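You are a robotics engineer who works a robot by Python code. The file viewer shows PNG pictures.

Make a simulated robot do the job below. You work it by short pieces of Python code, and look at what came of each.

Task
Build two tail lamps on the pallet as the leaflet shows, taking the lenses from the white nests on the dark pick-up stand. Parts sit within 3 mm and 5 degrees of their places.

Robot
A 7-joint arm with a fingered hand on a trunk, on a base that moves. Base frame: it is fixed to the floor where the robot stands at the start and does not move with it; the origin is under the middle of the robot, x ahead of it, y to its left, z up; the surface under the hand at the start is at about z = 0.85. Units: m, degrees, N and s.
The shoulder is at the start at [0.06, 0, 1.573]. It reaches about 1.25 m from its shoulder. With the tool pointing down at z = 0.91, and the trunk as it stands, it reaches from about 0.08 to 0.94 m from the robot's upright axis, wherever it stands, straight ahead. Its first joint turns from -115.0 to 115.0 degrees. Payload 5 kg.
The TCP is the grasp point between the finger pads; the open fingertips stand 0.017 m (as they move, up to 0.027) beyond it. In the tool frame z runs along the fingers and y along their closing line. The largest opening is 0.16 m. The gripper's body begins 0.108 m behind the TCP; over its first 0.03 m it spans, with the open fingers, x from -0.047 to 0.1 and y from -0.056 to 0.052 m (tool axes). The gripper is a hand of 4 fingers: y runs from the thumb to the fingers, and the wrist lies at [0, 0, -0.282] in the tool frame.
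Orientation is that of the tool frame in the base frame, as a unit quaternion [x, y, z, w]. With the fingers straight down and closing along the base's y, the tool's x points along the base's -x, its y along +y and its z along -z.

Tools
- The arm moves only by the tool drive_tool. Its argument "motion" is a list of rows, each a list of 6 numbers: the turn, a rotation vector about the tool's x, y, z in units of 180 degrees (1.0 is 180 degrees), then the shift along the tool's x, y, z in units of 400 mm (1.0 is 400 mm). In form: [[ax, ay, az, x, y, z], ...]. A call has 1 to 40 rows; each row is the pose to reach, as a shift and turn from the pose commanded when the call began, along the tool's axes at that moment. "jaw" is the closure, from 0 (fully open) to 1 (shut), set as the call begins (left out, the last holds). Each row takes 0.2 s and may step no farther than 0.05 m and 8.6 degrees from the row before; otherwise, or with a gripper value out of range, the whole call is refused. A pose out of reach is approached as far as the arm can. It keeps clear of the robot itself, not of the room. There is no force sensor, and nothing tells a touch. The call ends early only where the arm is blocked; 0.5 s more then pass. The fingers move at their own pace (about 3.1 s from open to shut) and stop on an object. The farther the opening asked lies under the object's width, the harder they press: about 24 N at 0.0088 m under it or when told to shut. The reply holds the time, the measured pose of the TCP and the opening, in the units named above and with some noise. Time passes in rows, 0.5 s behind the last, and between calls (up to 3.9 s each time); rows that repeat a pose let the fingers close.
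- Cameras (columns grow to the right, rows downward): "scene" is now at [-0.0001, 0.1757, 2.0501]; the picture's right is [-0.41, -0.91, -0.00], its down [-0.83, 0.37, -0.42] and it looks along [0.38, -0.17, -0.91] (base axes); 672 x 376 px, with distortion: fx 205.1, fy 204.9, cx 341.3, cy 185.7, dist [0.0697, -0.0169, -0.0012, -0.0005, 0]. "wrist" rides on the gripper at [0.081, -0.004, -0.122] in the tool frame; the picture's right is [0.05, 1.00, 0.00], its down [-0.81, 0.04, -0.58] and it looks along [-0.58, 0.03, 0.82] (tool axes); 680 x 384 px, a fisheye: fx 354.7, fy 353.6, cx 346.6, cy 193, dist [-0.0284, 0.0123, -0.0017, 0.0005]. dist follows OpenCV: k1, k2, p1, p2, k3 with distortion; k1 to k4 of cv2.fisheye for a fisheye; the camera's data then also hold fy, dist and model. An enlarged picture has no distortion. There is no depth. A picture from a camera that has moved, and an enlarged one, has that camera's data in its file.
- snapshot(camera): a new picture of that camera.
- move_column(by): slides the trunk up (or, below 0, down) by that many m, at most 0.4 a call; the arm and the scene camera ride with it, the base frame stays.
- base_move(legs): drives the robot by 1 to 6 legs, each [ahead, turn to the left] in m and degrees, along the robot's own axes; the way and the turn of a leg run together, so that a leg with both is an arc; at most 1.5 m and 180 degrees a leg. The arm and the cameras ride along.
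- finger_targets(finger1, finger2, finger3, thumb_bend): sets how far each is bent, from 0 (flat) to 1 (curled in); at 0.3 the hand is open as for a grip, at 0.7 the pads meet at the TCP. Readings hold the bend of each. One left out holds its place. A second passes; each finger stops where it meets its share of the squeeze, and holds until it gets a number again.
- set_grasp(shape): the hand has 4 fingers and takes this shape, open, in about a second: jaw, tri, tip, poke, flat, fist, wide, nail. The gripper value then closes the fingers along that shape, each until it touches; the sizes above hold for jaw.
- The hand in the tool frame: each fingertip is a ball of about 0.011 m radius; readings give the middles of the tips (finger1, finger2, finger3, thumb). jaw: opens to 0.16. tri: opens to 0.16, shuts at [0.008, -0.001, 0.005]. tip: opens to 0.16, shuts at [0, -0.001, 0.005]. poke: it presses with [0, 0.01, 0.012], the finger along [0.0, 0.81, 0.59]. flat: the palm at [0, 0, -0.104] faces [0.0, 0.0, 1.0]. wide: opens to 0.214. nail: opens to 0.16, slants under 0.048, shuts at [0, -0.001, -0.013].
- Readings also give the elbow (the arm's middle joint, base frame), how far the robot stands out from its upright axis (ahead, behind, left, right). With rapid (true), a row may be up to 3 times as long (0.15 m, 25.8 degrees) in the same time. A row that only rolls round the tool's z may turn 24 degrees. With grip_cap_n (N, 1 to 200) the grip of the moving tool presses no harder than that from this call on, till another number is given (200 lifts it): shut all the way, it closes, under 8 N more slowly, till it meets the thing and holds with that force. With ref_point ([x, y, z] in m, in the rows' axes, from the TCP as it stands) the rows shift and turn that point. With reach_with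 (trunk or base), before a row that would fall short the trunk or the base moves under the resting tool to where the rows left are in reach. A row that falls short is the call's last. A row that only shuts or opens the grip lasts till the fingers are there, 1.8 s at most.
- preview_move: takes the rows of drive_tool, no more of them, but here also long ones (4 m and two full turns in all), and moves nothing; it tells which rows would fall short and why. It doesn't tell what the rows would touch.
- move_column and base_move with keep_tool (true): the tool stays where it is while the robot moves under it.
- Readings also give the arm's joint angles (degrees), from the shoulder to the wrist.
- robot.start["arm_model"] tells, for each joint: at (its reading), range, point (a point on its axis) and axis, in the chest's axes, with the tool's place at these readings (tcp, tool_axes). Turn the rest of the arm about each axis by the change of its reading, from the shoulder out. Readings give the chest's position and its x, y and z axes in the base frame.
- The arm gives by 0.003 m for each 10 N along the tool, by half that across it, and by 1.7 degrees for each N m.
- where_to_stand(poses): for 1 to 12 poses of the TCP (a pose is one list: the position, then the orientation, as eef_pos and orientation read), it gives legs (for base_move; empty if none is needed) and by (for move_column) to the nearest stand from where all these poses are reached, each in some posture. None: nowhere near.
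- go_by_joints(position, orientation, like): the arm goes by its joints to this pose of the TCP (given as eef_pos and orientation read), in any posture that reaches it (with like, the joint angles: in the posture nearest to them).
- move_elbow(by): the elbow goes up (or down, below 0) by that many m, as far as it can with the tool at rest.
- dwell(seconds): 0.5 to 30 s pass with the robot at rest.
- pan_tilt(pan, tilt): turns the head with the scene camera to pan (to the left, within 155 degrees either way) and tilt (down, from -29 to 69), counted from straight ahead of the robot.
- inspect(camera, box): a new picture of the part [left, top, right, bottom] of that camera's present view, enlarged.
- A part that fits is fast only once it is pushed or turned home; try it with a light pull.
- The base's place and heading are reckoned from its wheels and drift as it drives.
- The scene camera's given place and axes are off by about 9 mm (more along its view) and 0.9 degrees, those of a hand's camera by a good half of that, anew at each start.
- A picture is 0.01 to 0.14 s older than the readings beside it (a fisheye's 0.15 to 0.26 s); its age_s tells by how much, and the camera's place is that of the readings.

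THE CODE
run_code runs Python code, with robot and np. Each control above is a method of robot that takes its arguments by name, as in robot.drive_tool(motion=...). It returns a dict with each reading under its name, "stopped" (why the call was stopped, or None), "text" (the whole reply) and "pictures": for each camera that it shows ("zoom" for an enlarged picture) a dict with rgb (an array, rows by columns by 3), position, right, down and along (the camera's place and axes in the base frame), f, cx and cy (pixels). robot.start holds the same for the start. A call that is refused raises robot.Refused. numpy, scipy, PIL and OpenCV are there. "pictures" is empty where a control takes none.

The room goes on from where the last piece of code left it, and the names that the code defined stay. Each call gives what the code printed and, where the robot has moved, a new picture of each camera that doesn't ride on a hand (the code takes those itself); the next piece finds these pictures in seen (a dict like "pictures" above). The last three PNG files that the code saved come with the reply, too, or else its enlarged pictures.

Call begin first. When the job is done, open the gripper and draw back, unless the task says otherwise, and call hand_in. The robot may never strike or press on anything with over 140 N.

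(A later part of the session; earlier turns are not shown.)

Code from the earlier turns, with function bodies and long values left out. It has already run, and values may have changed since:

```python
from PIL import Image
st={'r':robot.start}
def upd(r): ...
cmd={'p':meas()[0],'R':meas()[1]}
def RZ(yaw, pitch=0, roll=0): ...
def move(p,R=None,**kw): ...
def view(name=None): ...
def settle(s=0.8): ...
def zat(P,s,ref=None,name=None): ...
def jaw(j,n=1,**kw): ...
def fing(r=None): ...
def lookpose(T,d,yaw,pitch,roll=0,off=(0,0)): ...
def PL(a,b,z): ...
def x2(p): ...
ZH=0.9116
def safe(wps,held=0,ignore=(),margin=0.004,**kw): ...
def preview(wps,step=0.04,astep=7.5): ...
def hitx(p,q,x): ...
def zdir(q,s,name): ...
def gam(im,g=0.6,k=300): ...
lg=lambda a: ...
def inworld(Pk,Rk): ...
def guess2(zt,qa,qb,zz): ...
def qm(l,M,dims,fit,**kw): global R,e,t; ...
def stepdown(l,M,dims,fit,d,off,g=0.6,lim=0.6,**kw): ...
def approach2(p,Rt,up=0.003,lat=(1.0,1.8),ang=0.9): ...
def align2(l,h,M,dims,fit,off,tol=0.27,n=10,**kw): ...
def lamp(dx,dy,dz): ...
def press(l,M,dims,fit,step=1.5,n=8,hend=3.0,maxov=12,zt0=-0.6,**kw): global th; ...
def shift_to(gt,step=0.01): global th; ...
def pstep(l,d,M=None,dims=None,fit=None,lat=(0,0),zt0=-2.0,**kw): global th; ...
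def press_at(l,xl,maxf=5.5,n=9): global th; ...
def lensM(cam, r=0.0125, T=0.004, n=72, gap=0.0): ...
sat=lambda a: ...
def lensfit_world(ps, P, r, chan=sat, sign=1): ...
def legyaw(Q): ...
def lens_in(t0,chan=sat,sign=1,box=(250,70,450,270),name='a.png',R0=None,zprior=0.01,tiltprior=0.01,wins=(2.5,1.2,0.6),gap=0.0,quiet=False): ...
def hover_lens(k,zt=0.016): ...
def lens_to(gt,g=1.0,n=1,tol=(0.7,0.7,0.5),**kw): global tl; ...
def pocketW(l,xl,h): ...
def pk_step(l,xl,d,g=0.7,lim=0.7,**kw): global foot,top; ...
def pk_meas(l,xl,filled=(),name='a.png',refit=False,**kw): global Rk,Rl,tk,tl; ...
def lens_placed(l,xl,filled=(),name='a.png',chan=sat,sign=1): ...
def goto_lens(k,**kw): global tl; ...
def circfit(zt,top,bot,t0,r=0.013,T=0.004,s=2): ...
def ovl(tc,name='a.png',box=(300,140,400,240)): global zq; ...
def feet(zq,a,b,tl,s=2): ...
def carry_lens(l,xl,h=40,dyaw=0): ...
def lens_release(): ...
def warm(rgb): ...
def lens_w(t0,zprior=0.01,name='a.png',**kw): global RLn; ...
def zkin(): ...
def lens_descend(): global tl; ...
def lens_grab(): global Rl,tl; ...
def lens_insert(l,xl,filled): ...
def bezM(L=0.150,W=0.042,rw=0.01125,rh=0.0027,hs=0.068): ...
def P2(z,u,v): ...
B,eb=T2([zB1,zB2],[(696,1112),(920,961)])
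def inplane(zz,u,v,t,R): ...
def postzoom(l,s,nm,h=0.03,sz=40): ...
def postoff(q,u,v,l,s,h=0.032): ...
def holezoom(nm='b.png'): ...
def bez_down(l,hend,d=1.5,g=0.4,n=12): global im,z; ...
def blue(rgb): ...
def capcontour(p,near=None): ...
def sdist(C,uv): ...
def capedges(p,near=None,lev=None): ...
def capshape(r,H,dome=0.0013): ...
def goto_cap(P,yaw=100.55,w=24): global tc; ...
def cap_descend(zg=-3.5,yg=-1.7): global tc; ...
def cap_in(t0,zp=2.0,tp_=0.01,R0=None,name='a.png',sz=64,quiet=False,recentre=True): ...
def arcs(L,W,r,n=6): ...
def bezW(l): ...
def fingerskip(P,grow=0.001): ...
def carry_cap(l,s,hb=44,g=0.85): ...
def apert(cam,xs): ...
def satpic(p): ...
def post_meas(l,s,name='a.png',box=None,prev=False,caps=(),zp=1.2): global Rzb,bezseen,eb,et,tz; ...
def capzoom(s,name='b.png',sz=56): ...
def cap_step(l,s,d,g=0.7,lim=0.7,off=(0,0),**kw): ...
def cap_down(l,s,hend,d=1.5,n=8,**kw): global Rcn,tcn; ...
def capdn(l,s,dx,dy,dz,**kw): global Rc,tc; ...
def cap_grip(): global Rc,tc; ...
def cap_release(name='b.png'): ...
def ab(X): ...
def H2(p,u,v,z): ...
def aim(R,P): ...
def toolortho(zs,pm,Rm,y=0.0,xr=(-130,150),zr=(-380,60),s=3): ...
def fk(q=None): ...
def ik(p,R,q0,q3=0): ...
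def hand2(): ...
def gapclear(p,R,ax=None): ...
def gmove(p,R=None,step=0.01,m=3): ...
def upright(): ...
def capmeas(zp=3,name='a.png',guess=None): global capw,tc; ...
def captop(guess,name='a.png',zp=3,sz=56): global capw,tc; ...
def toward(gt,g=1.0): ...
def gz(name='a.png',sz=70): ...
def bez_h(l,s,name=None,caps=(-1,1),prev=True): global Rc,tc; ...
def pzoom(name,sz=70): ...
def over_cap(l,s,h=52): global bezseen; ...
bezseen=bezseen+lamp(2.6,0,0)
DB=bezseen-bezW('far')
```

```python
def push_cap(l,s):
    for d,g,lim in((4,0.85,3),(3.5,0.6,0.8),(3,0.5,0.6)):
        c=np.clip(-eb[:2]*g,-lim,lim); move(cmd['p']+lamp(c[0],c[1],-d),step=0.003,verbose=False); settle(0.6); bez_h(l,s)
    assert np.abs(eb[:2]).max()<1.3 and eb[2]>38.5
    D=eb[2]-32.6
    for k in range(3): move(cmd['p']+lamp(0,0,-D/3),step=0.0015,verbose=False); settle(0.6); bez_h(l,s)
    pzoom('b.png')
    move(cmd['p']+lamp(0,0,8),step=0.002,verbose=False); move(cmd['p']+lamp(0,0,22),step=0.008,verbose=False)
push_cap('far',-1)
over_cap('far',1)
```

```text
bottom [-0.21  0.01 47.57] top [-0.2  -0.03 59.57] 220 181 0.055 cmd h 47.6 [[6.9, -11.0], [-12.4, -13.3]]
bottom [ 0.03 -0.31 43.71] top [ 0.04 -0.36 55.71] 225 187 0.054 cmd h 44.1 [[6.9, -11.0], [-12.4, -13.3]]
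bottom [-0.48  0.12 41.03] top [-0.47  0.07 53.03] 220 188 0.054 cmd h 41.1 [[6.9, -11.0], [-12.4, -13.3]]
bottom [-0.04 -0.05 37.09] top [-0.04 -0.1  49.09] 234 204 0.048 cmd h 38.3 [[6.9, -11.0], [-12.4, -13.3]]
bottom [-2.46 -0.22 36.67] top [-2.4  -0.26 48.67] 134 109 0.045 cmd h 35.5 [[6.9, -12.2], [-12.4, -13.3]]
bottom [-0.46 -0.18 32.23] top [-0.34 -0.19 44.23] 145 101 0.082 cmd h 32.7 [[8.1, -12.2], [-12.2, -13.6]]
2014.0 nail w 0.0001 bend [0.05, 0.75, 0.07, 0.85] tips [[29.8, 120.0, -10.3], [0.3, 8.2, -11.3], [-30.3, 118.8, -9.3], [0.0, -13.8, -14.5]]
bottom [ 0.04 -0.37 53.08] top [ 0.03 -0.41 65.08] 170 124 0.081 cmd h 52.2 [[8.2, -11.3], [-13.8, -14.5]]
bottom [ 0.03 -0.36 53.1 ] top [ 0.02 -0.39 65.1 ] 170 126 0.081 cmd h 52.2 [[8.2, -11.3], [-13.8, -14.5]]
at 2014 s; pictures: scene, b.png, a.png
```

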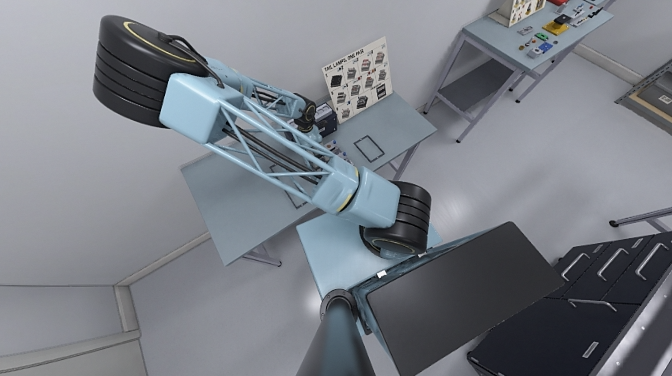

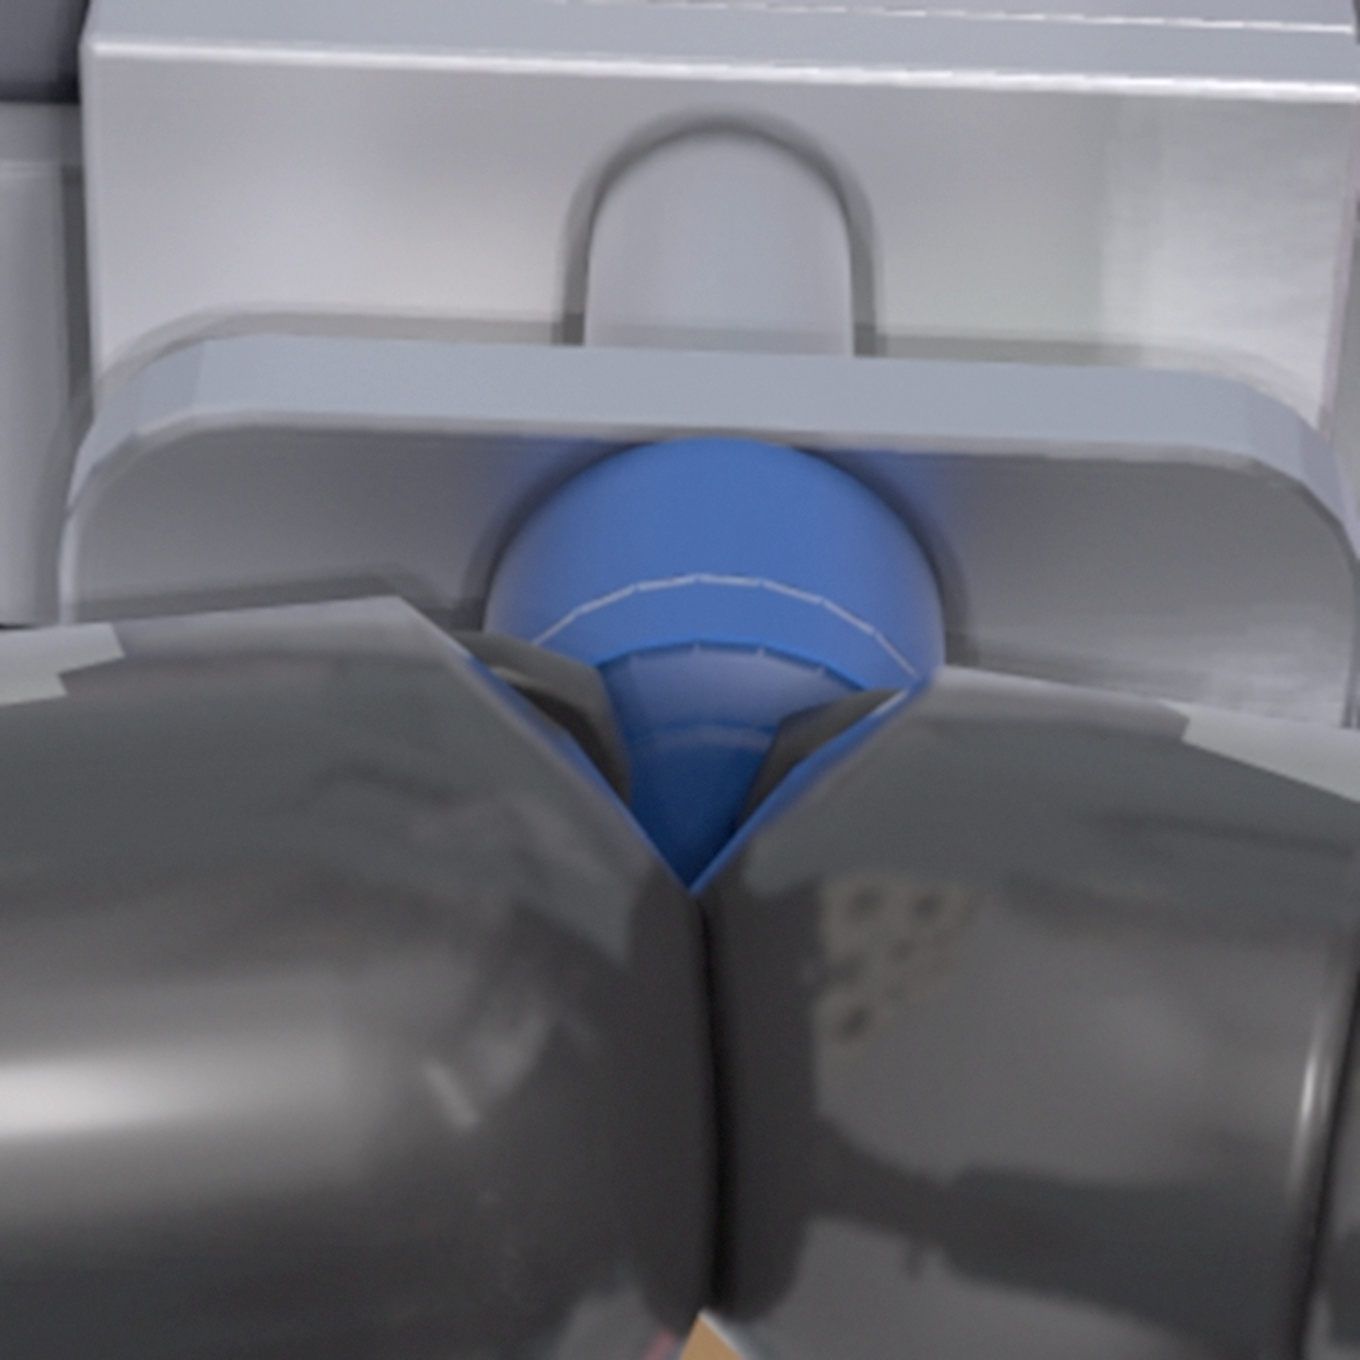

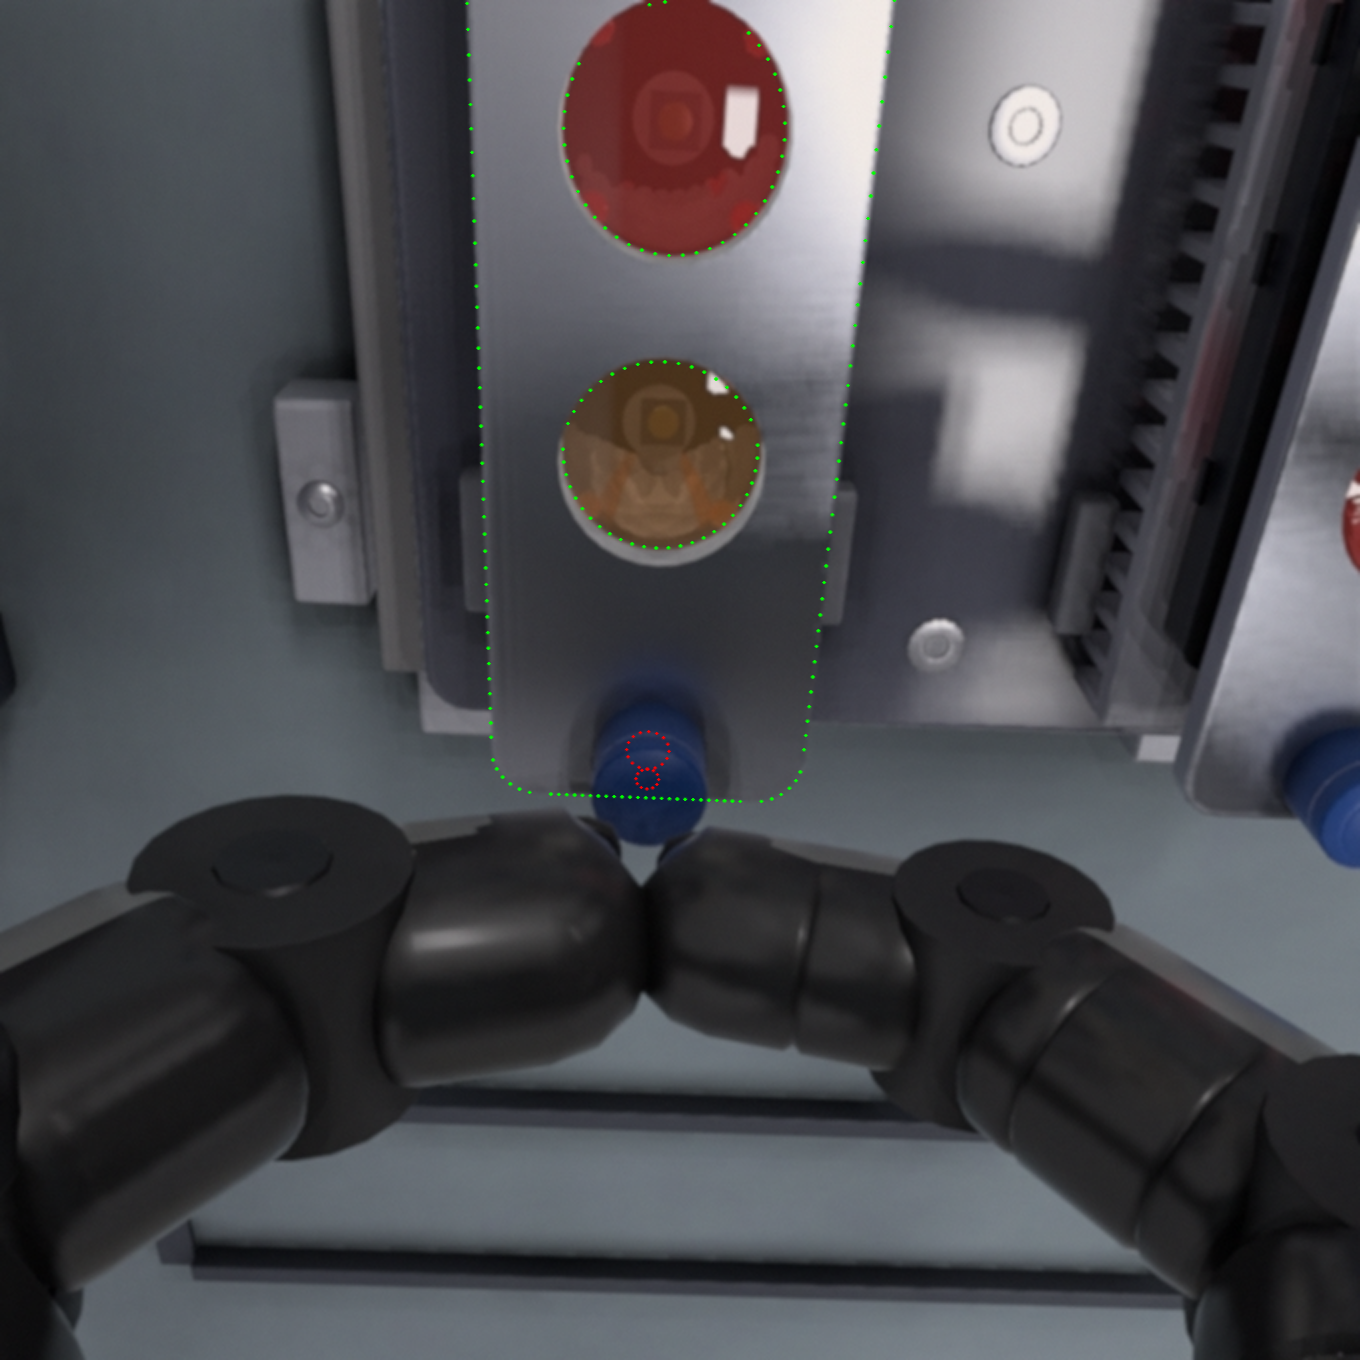

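```python
push_cap('far',1)
over_cap('near',1)
```

```text
bottom [-0.28  0.04 47.94] top [-0.24  0.01 59.94] 159 116 0.08 cmd h 48.2 [[8.2, -11.3], [-13.8, -14.5]]
bottom [ 0.33 -0.5  44.85] top [ 0.38 -0.54 56.85] 154 111 0.076 cmd h 44.7 [[8.2, -11.3], [-13.8, -14.5]]
bottom [-0.33  0.1  41.98] top [-0.28  0.07 53.98] 155 111 0.073 cmd h 41.7 [[8.2, -11.3], [-13.8, -14.5]]
bottom [ 0.22 -0.14 37.88] top [ 0.28 -0.17 49.88] 151 105 0.091 cmd h 38.6 [[8.2, -11.3], [-13.8, -14.5]]
bottom [ 0.37 -0.49 36.9 ] top [ 0.41 -0.51 48.9 ] 149 99 0.076 cmd h 35.4 [[8.2, -11.1], [-11.9, -14.1]]
bottom [ 0.26 -0.38 36.2 ] top [ 0.32 -0.4  48.2 ] 151 102 0.077 cmd h 32.3 [[7.0, -11.9], [-11.9, -15.2]]
2027.9 nail w 0.0001 bend [0.05, 0.75, 0.07, 0.85] tips [[29.8, 120.0, -10.3], [0.4, 6.8, -11.9], [-30.3, 118.8, -9.3], [-0.3, -13.0, -13.5]]
bottom [-0.55 -1.19 51.94] top [-0.48 -1.2  63.94] 104 83 0.078 cmd h 52.2 [[6.8, -11.9], [-13.0, -13.5]]
bottom [-0.56 -1.18 51.95] top [-0.48 -1.19 63.95] 103 84 0.076 cmd h 52.2 [[6.8, -11.9], [-13.0, -13.5]]
at 2028 s; pictures: scene, b.png, a.png
```

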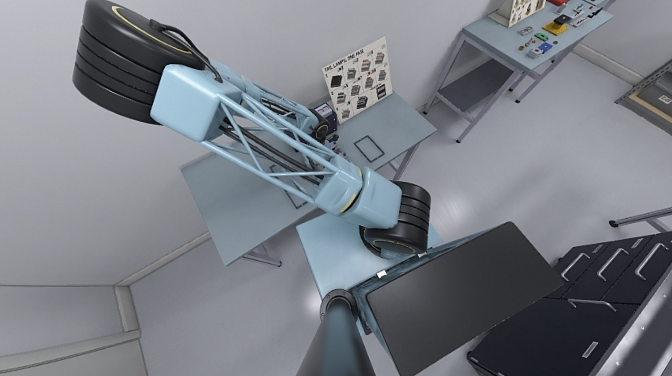

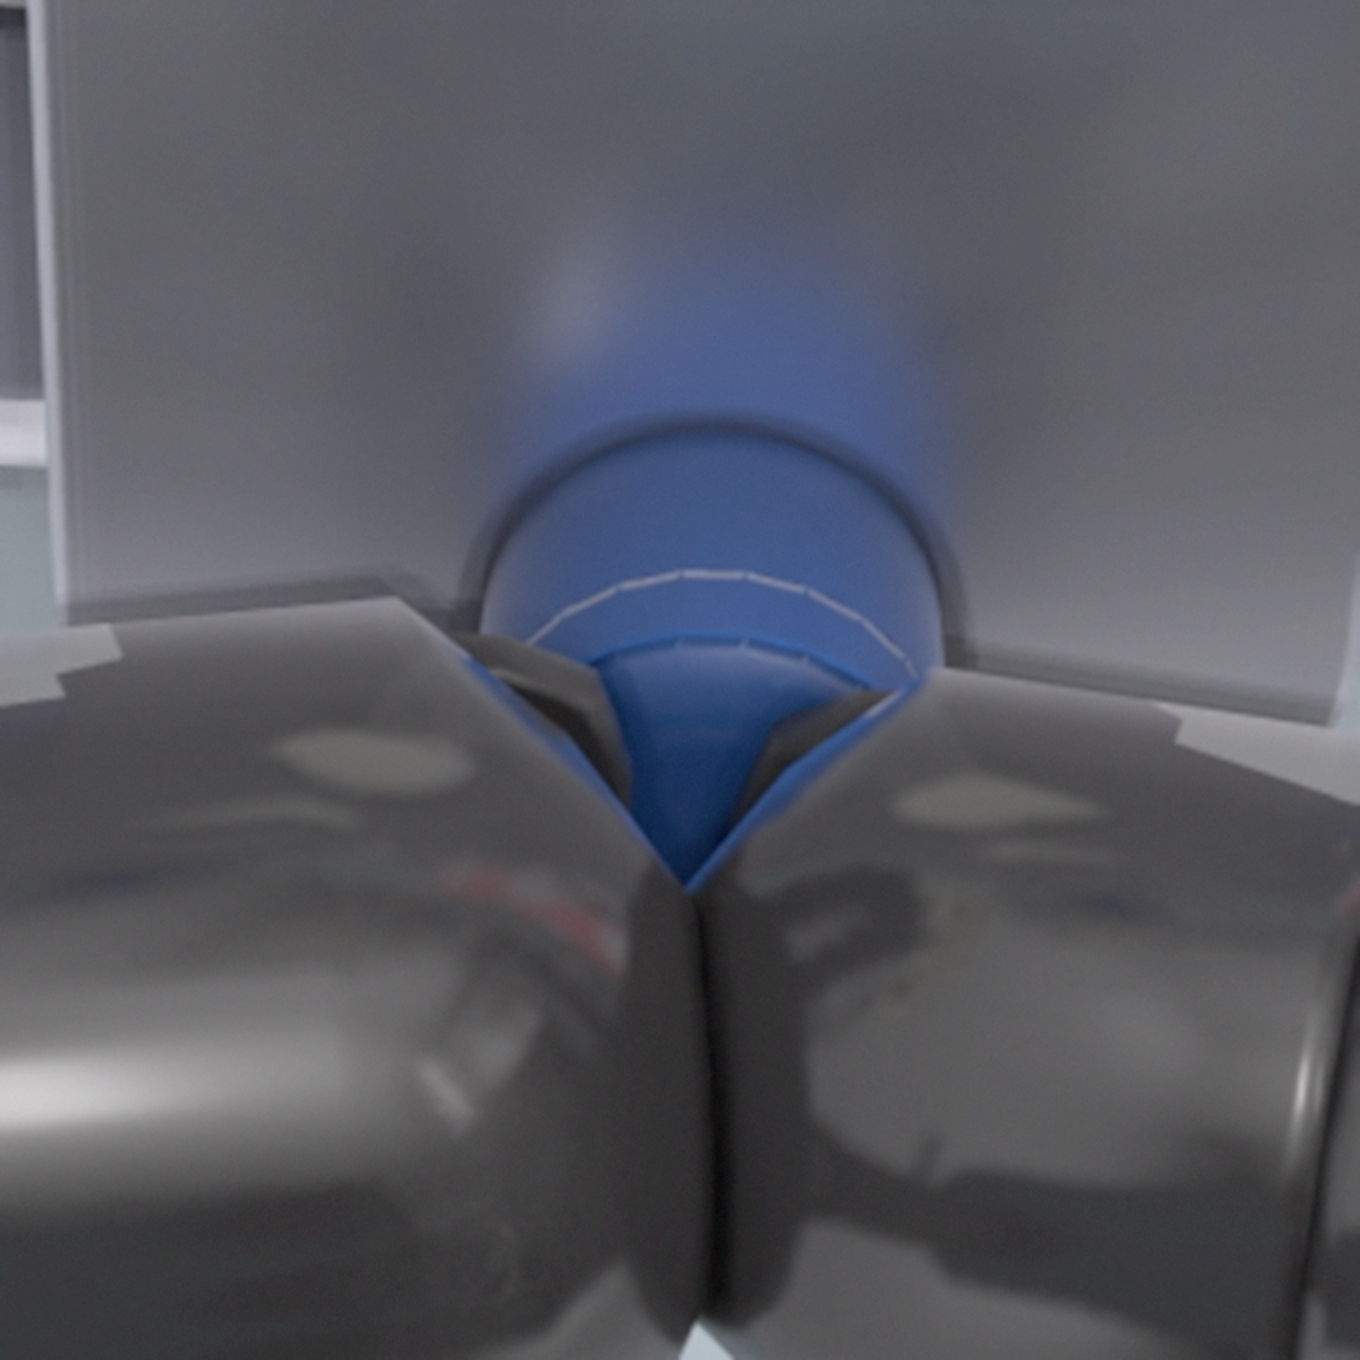

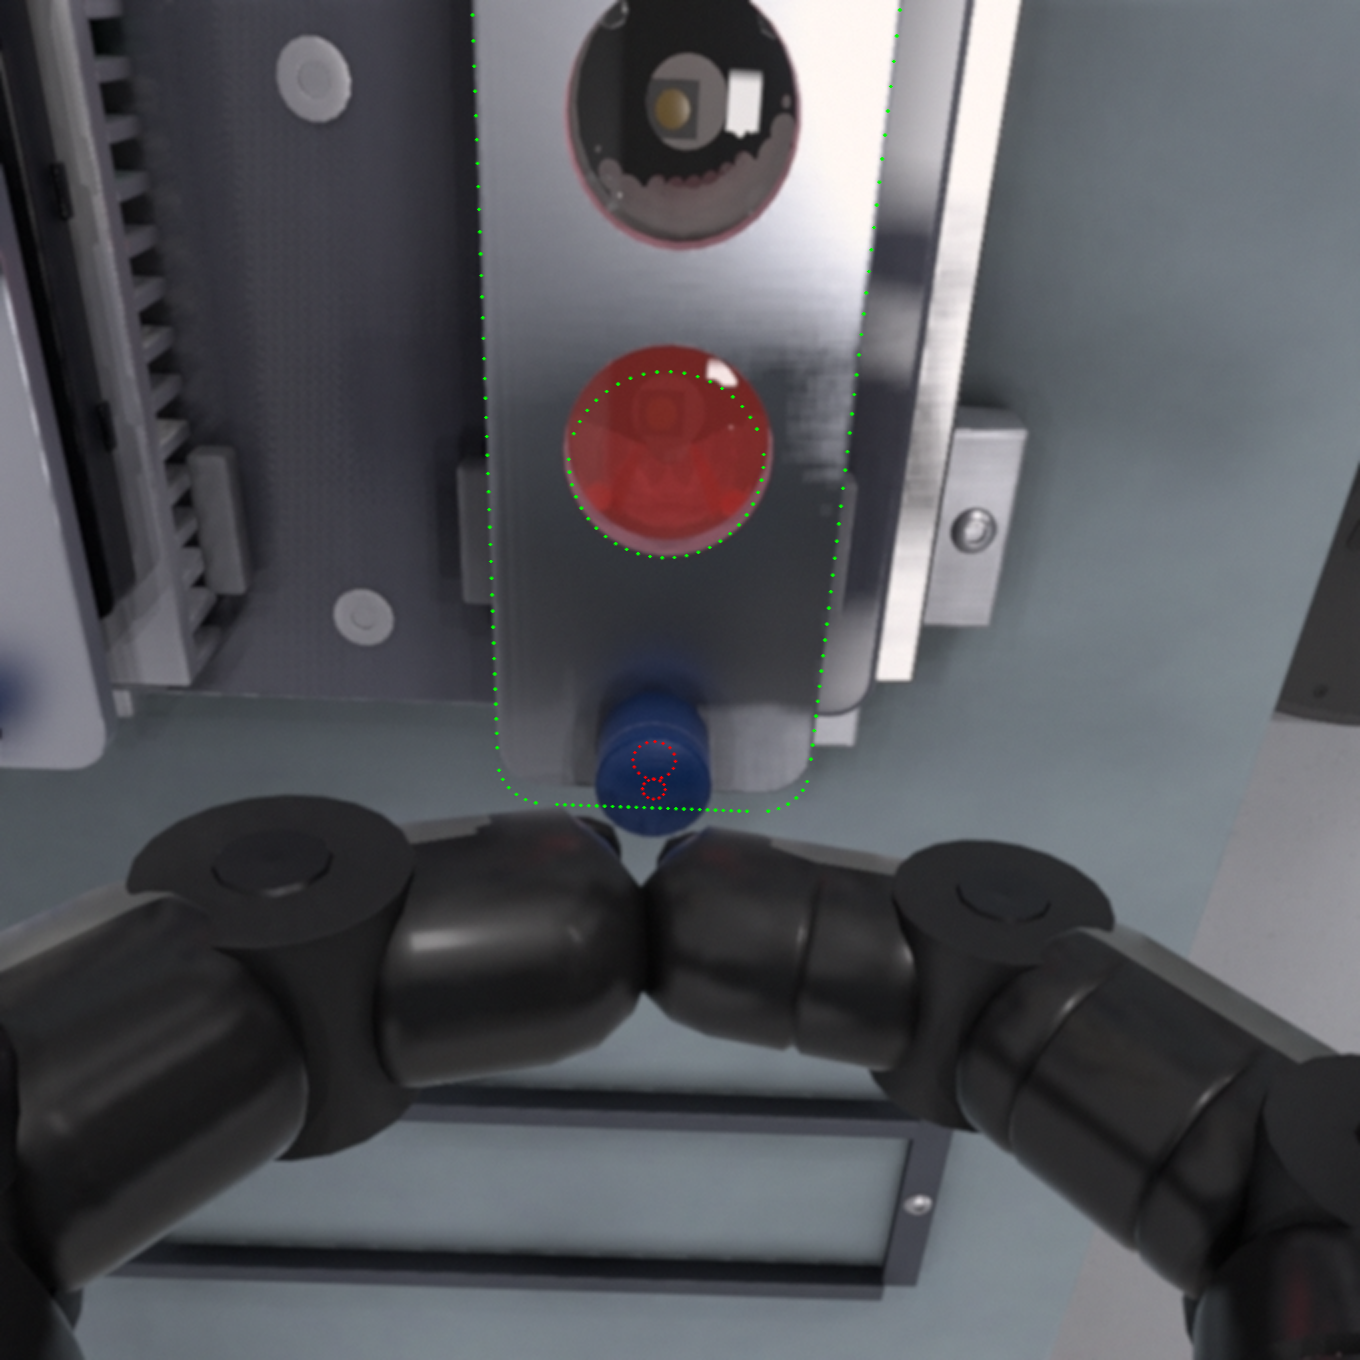

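```python
bezseen=bezseen+lamp(-2.7,0,0); bez_h('near',1); bez_h('near',1,name='a.png')
assert 1.5<eb[0]<3
push_cap('near',1)
move([cmd['p'][0],cmd['p'][1],1.06],step=0.02,verbose=False); jaw(0.0,3,grip_cap_n=5); settle(3); fing()
```

```text
bottom [ 2.15 -1.22 52.16] top [ 2.21 -1.26 64.16] 117 94 0.095 cmd h 52.2 [[6.8, -11.9], [-13.0, -13.5]]
bottom [ 2.1  -1.2  52.32] top [ 2.16 -1.24 64.32] 116 93 0.086 cmd h 52.2 [[6.8, -11.9], [-13.0, -13.5]]
bottom [ 0.39  0.01 48.62] top [ 0.42 -0.02 60.62] 107 87 0.079 cmd h 48.2 [[6.8, -11.9], [-13.0, -13.5]]
bottom [-0.78  0.39 44.51] top [-0.69  0.37 56.51] 107 88 0.062 cmd h 44.7 [[6.8, -11.9], [-13.0, -13.5]]
bottom [ 0.21  0.28 42.36] top [ 0.29  0.27 54.36] 102 82 0.059 cmd h 41.7 [[6.8, -11.9], [-13.0, -13.5]]
bottom [-0.55 -0.53 38.32] top [-0.49 -0.55 50.32] 99 78 0.054 cmd h 38.4 [[6.8, -11.9], [-13.0, -13.5]]
bottom [ 0.51 -0.24 36.58] top [ 0.58 -0.26 48.58] 100 73 0.05 cmd h 35.2 [[5.9, -12.0], [-12.4, -13.7]]
bottom [ 0.35 -0.13 35.53] top [ 0.39 -0.14 47.53] 98 73 0.04 cmd h 31.9 [[5.9, -12.0], [-11.7, -14.8]]
2044.2 nail w 0.1592 bend [0.01, 0.3, 0.01, 0.3] tips [[29.4, 124.7, -15.0], [-0.5, 90.1, 5.8], [-30.3, 125.3, -14.7], [0.1, -92.1, 4.0]]
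at 2044 s; pictures: scene, a.png, b.png
```

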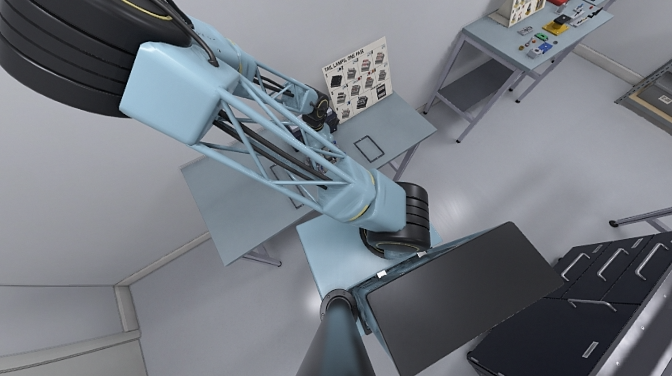

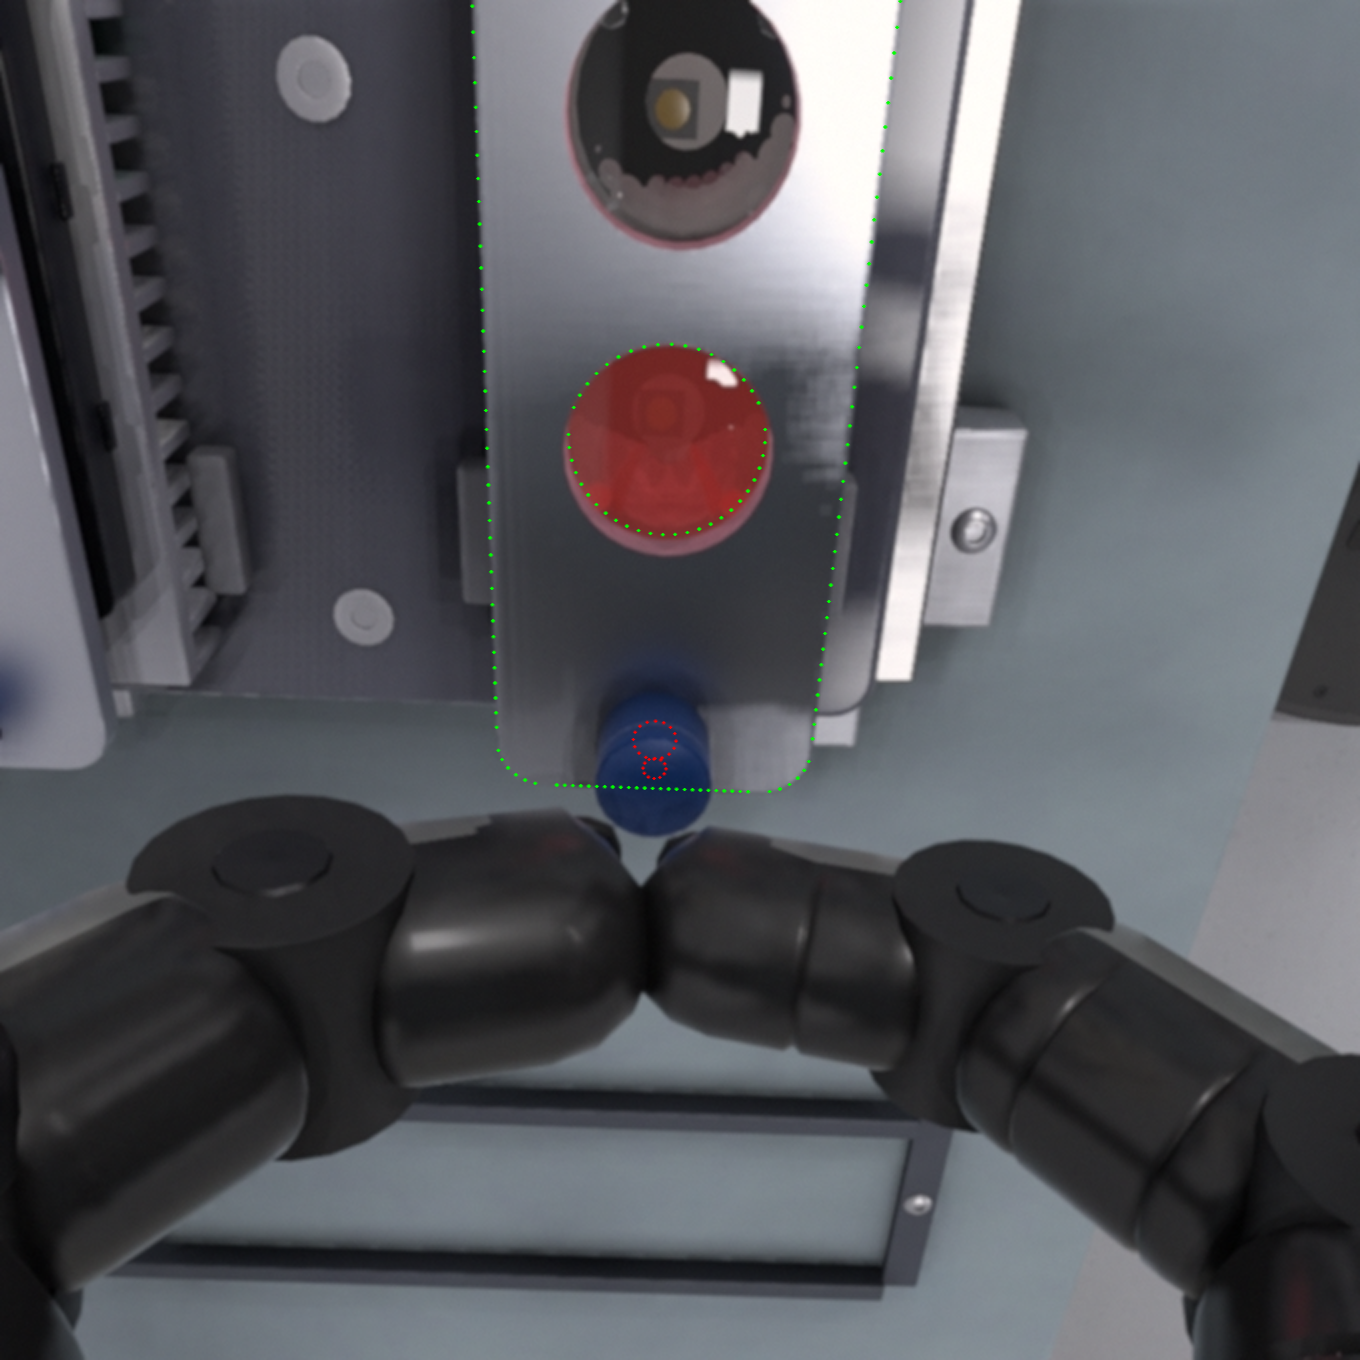

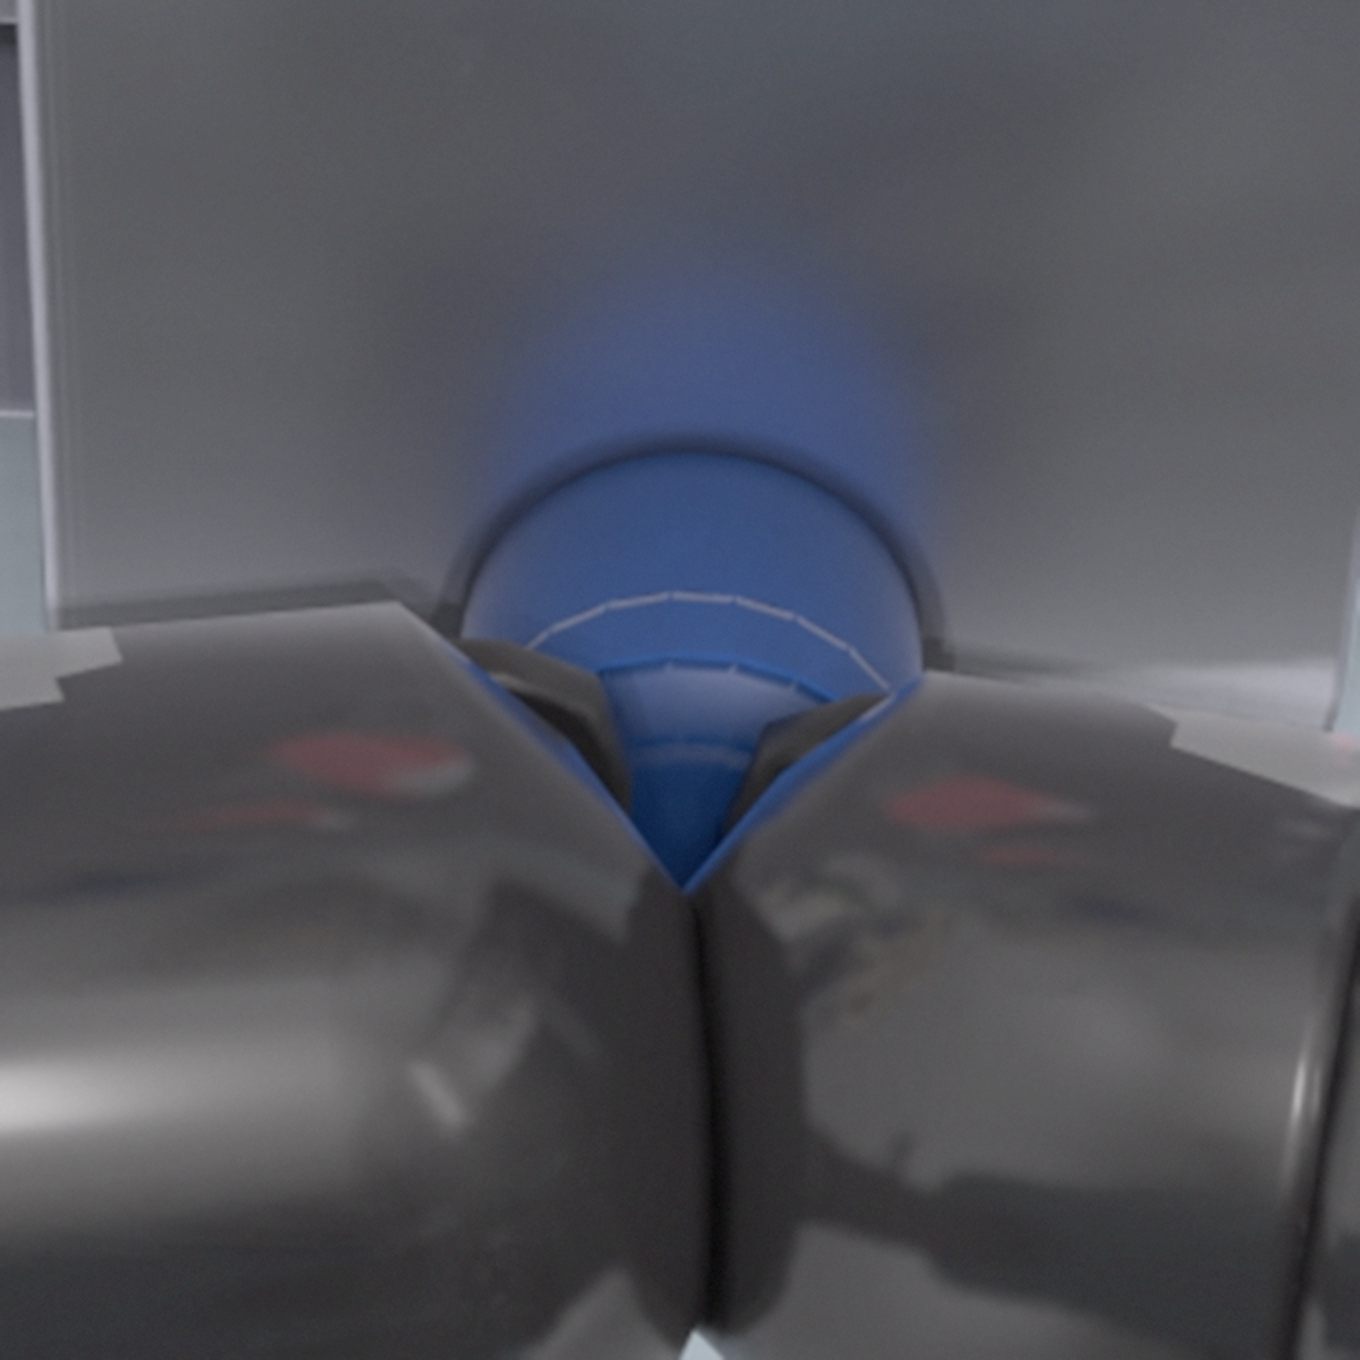

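```python
upd(robot.move_column(by=0.10,keep_tool=True)); settle(0.5)
T=PL(0,0,ZH+0.025); p,R=lookpose(T,0.27,100.55,-30); print(ab(p),preview([(p,R)]))
safe([(p,R)],step=0.025,astep=5); settle(0.8); vT=view(); zT=zat(T,260,vT)
Image.fromarray(gam(x2(zT),0.8,255)).rotate(-90).save('a.png'); print(st['r']['joint angles'])
safe([(PL(0,-100,1.07),RZ(100.55,0))],step=0.025,astep=5); jaw(0.3,3); settle(1.5)
T=PL(0,-68,ZH+0.02); p,R=lookpose(T,0.25,100.5,45); W=[([p[0],p[1],1.03],RZ(100.5,20)),(p,R)]; print(ab(p),preview(W))
```

```text
[   4.1  -15.7 1059.2] every row is in reach
fingertips at the last pose, as now bent (base frame): [[0.433, -0.063, 1.087], [0.464, -0.041, 1.054], [0.423, -0.012, 1.057], [0.644, -0.007, 1.056]]
[-63.5, 71.9, -57.5, 127.6, 73.1, 26.7, 126.3]
[   3.4 -170.8  944.8] every row is in reach
fingertips at the last pose, as now bent (base frame): [[0.463, -0.229, 0.934], [0.513, -0.182, 0.94], [0.455, -0.187, 0.976], [0.647, -0.159, 0.942]]
at 2055 s; pictures: scene, a.png
```

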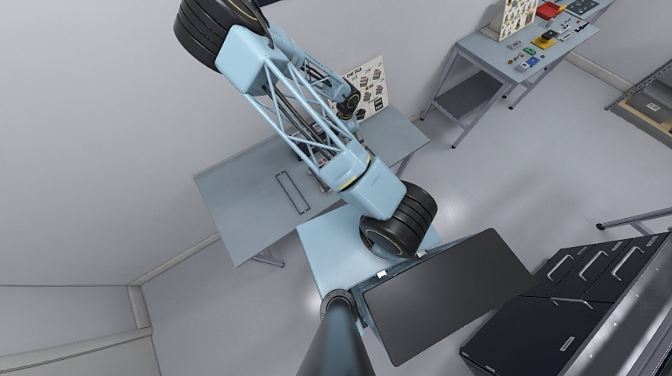

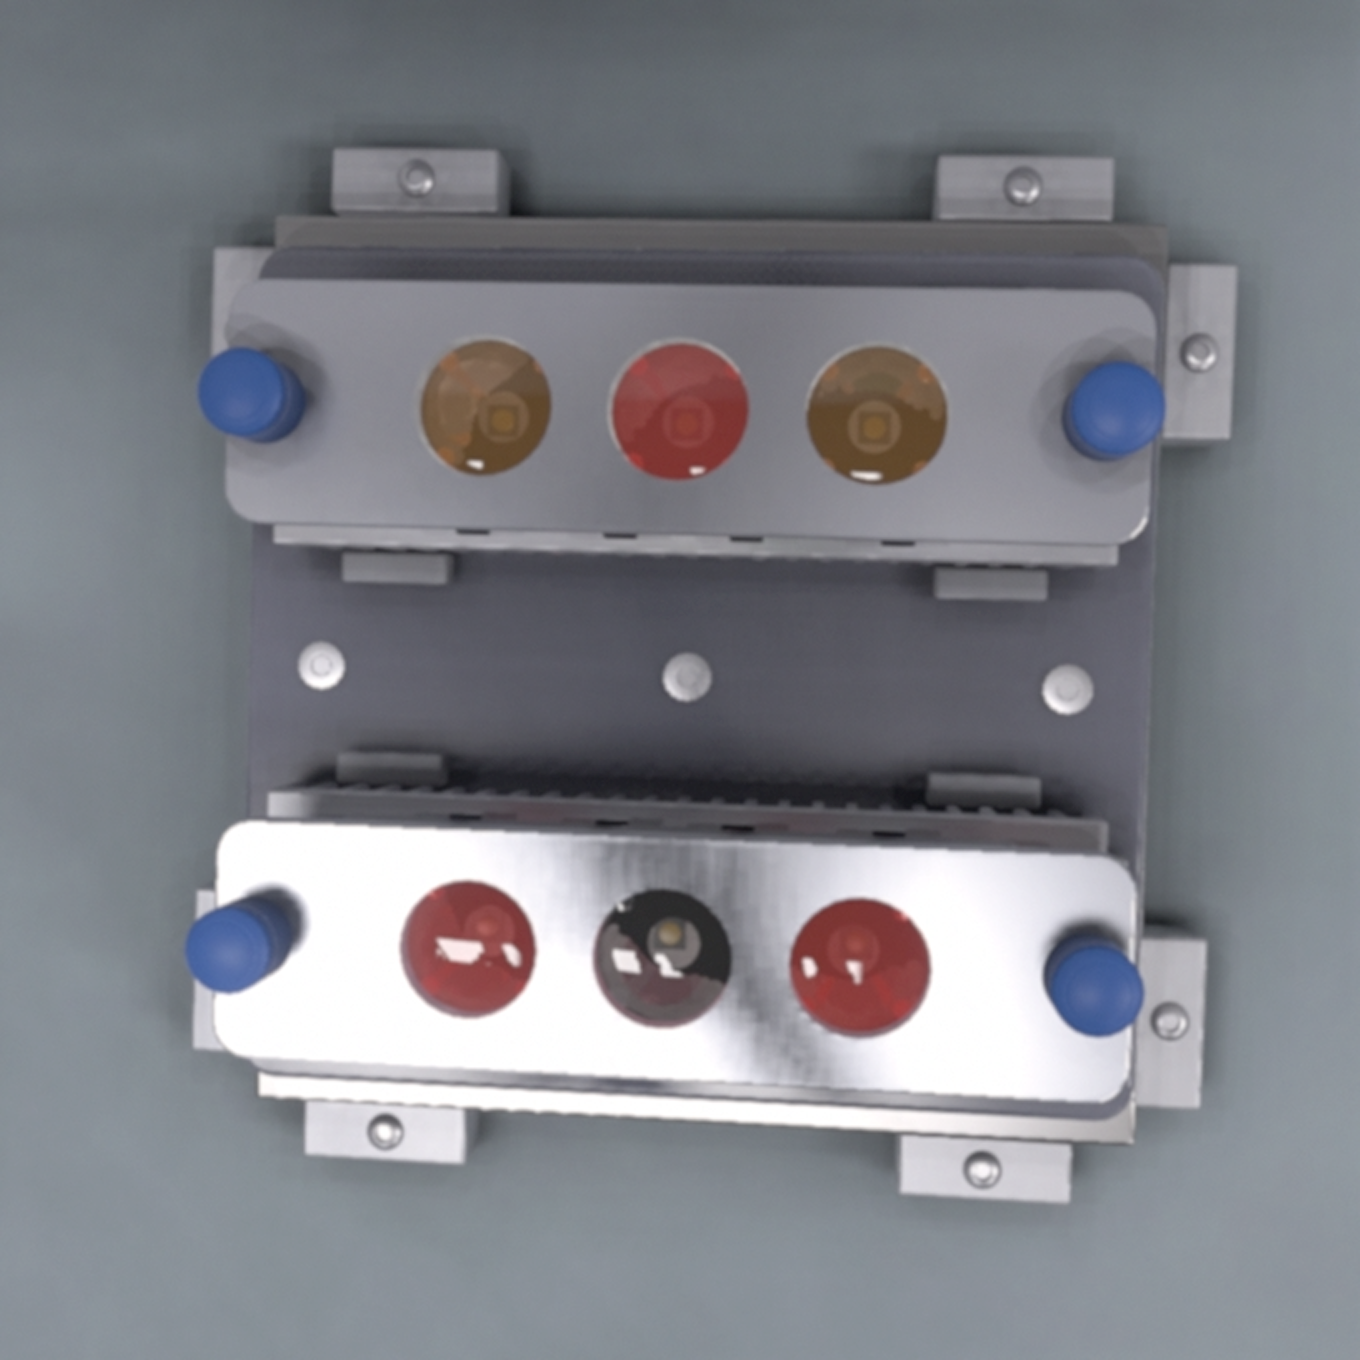

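```python
safe(W,step=0.02,astep=4); settle(0.8); vS=view(); zS=zat(T,220,vS); print(st['r']['joint angles'],st['r']['elbow'])
Image.fromarray(gam(x2(zS),0.75,255)).rotate(180).save('a.png')
z1=zat(PL(44,-68,ZH+0.018),110,vS); z2=zat(PL(-44,-68,ZH+0.018),110,vS)
Image.fromarray(np.hstack([gam(z['rgb'],0.75,255)[::-1,::-1] for z in(z2,z1)])).save('b.png')
```

```text
[8.0, 78.8, -35.2, 91.2, 68.9, 81.4, 86.9] [0.5486, -0.097, 1.5048]
at 2059 s; pictures: scene, a.png, b.png
```

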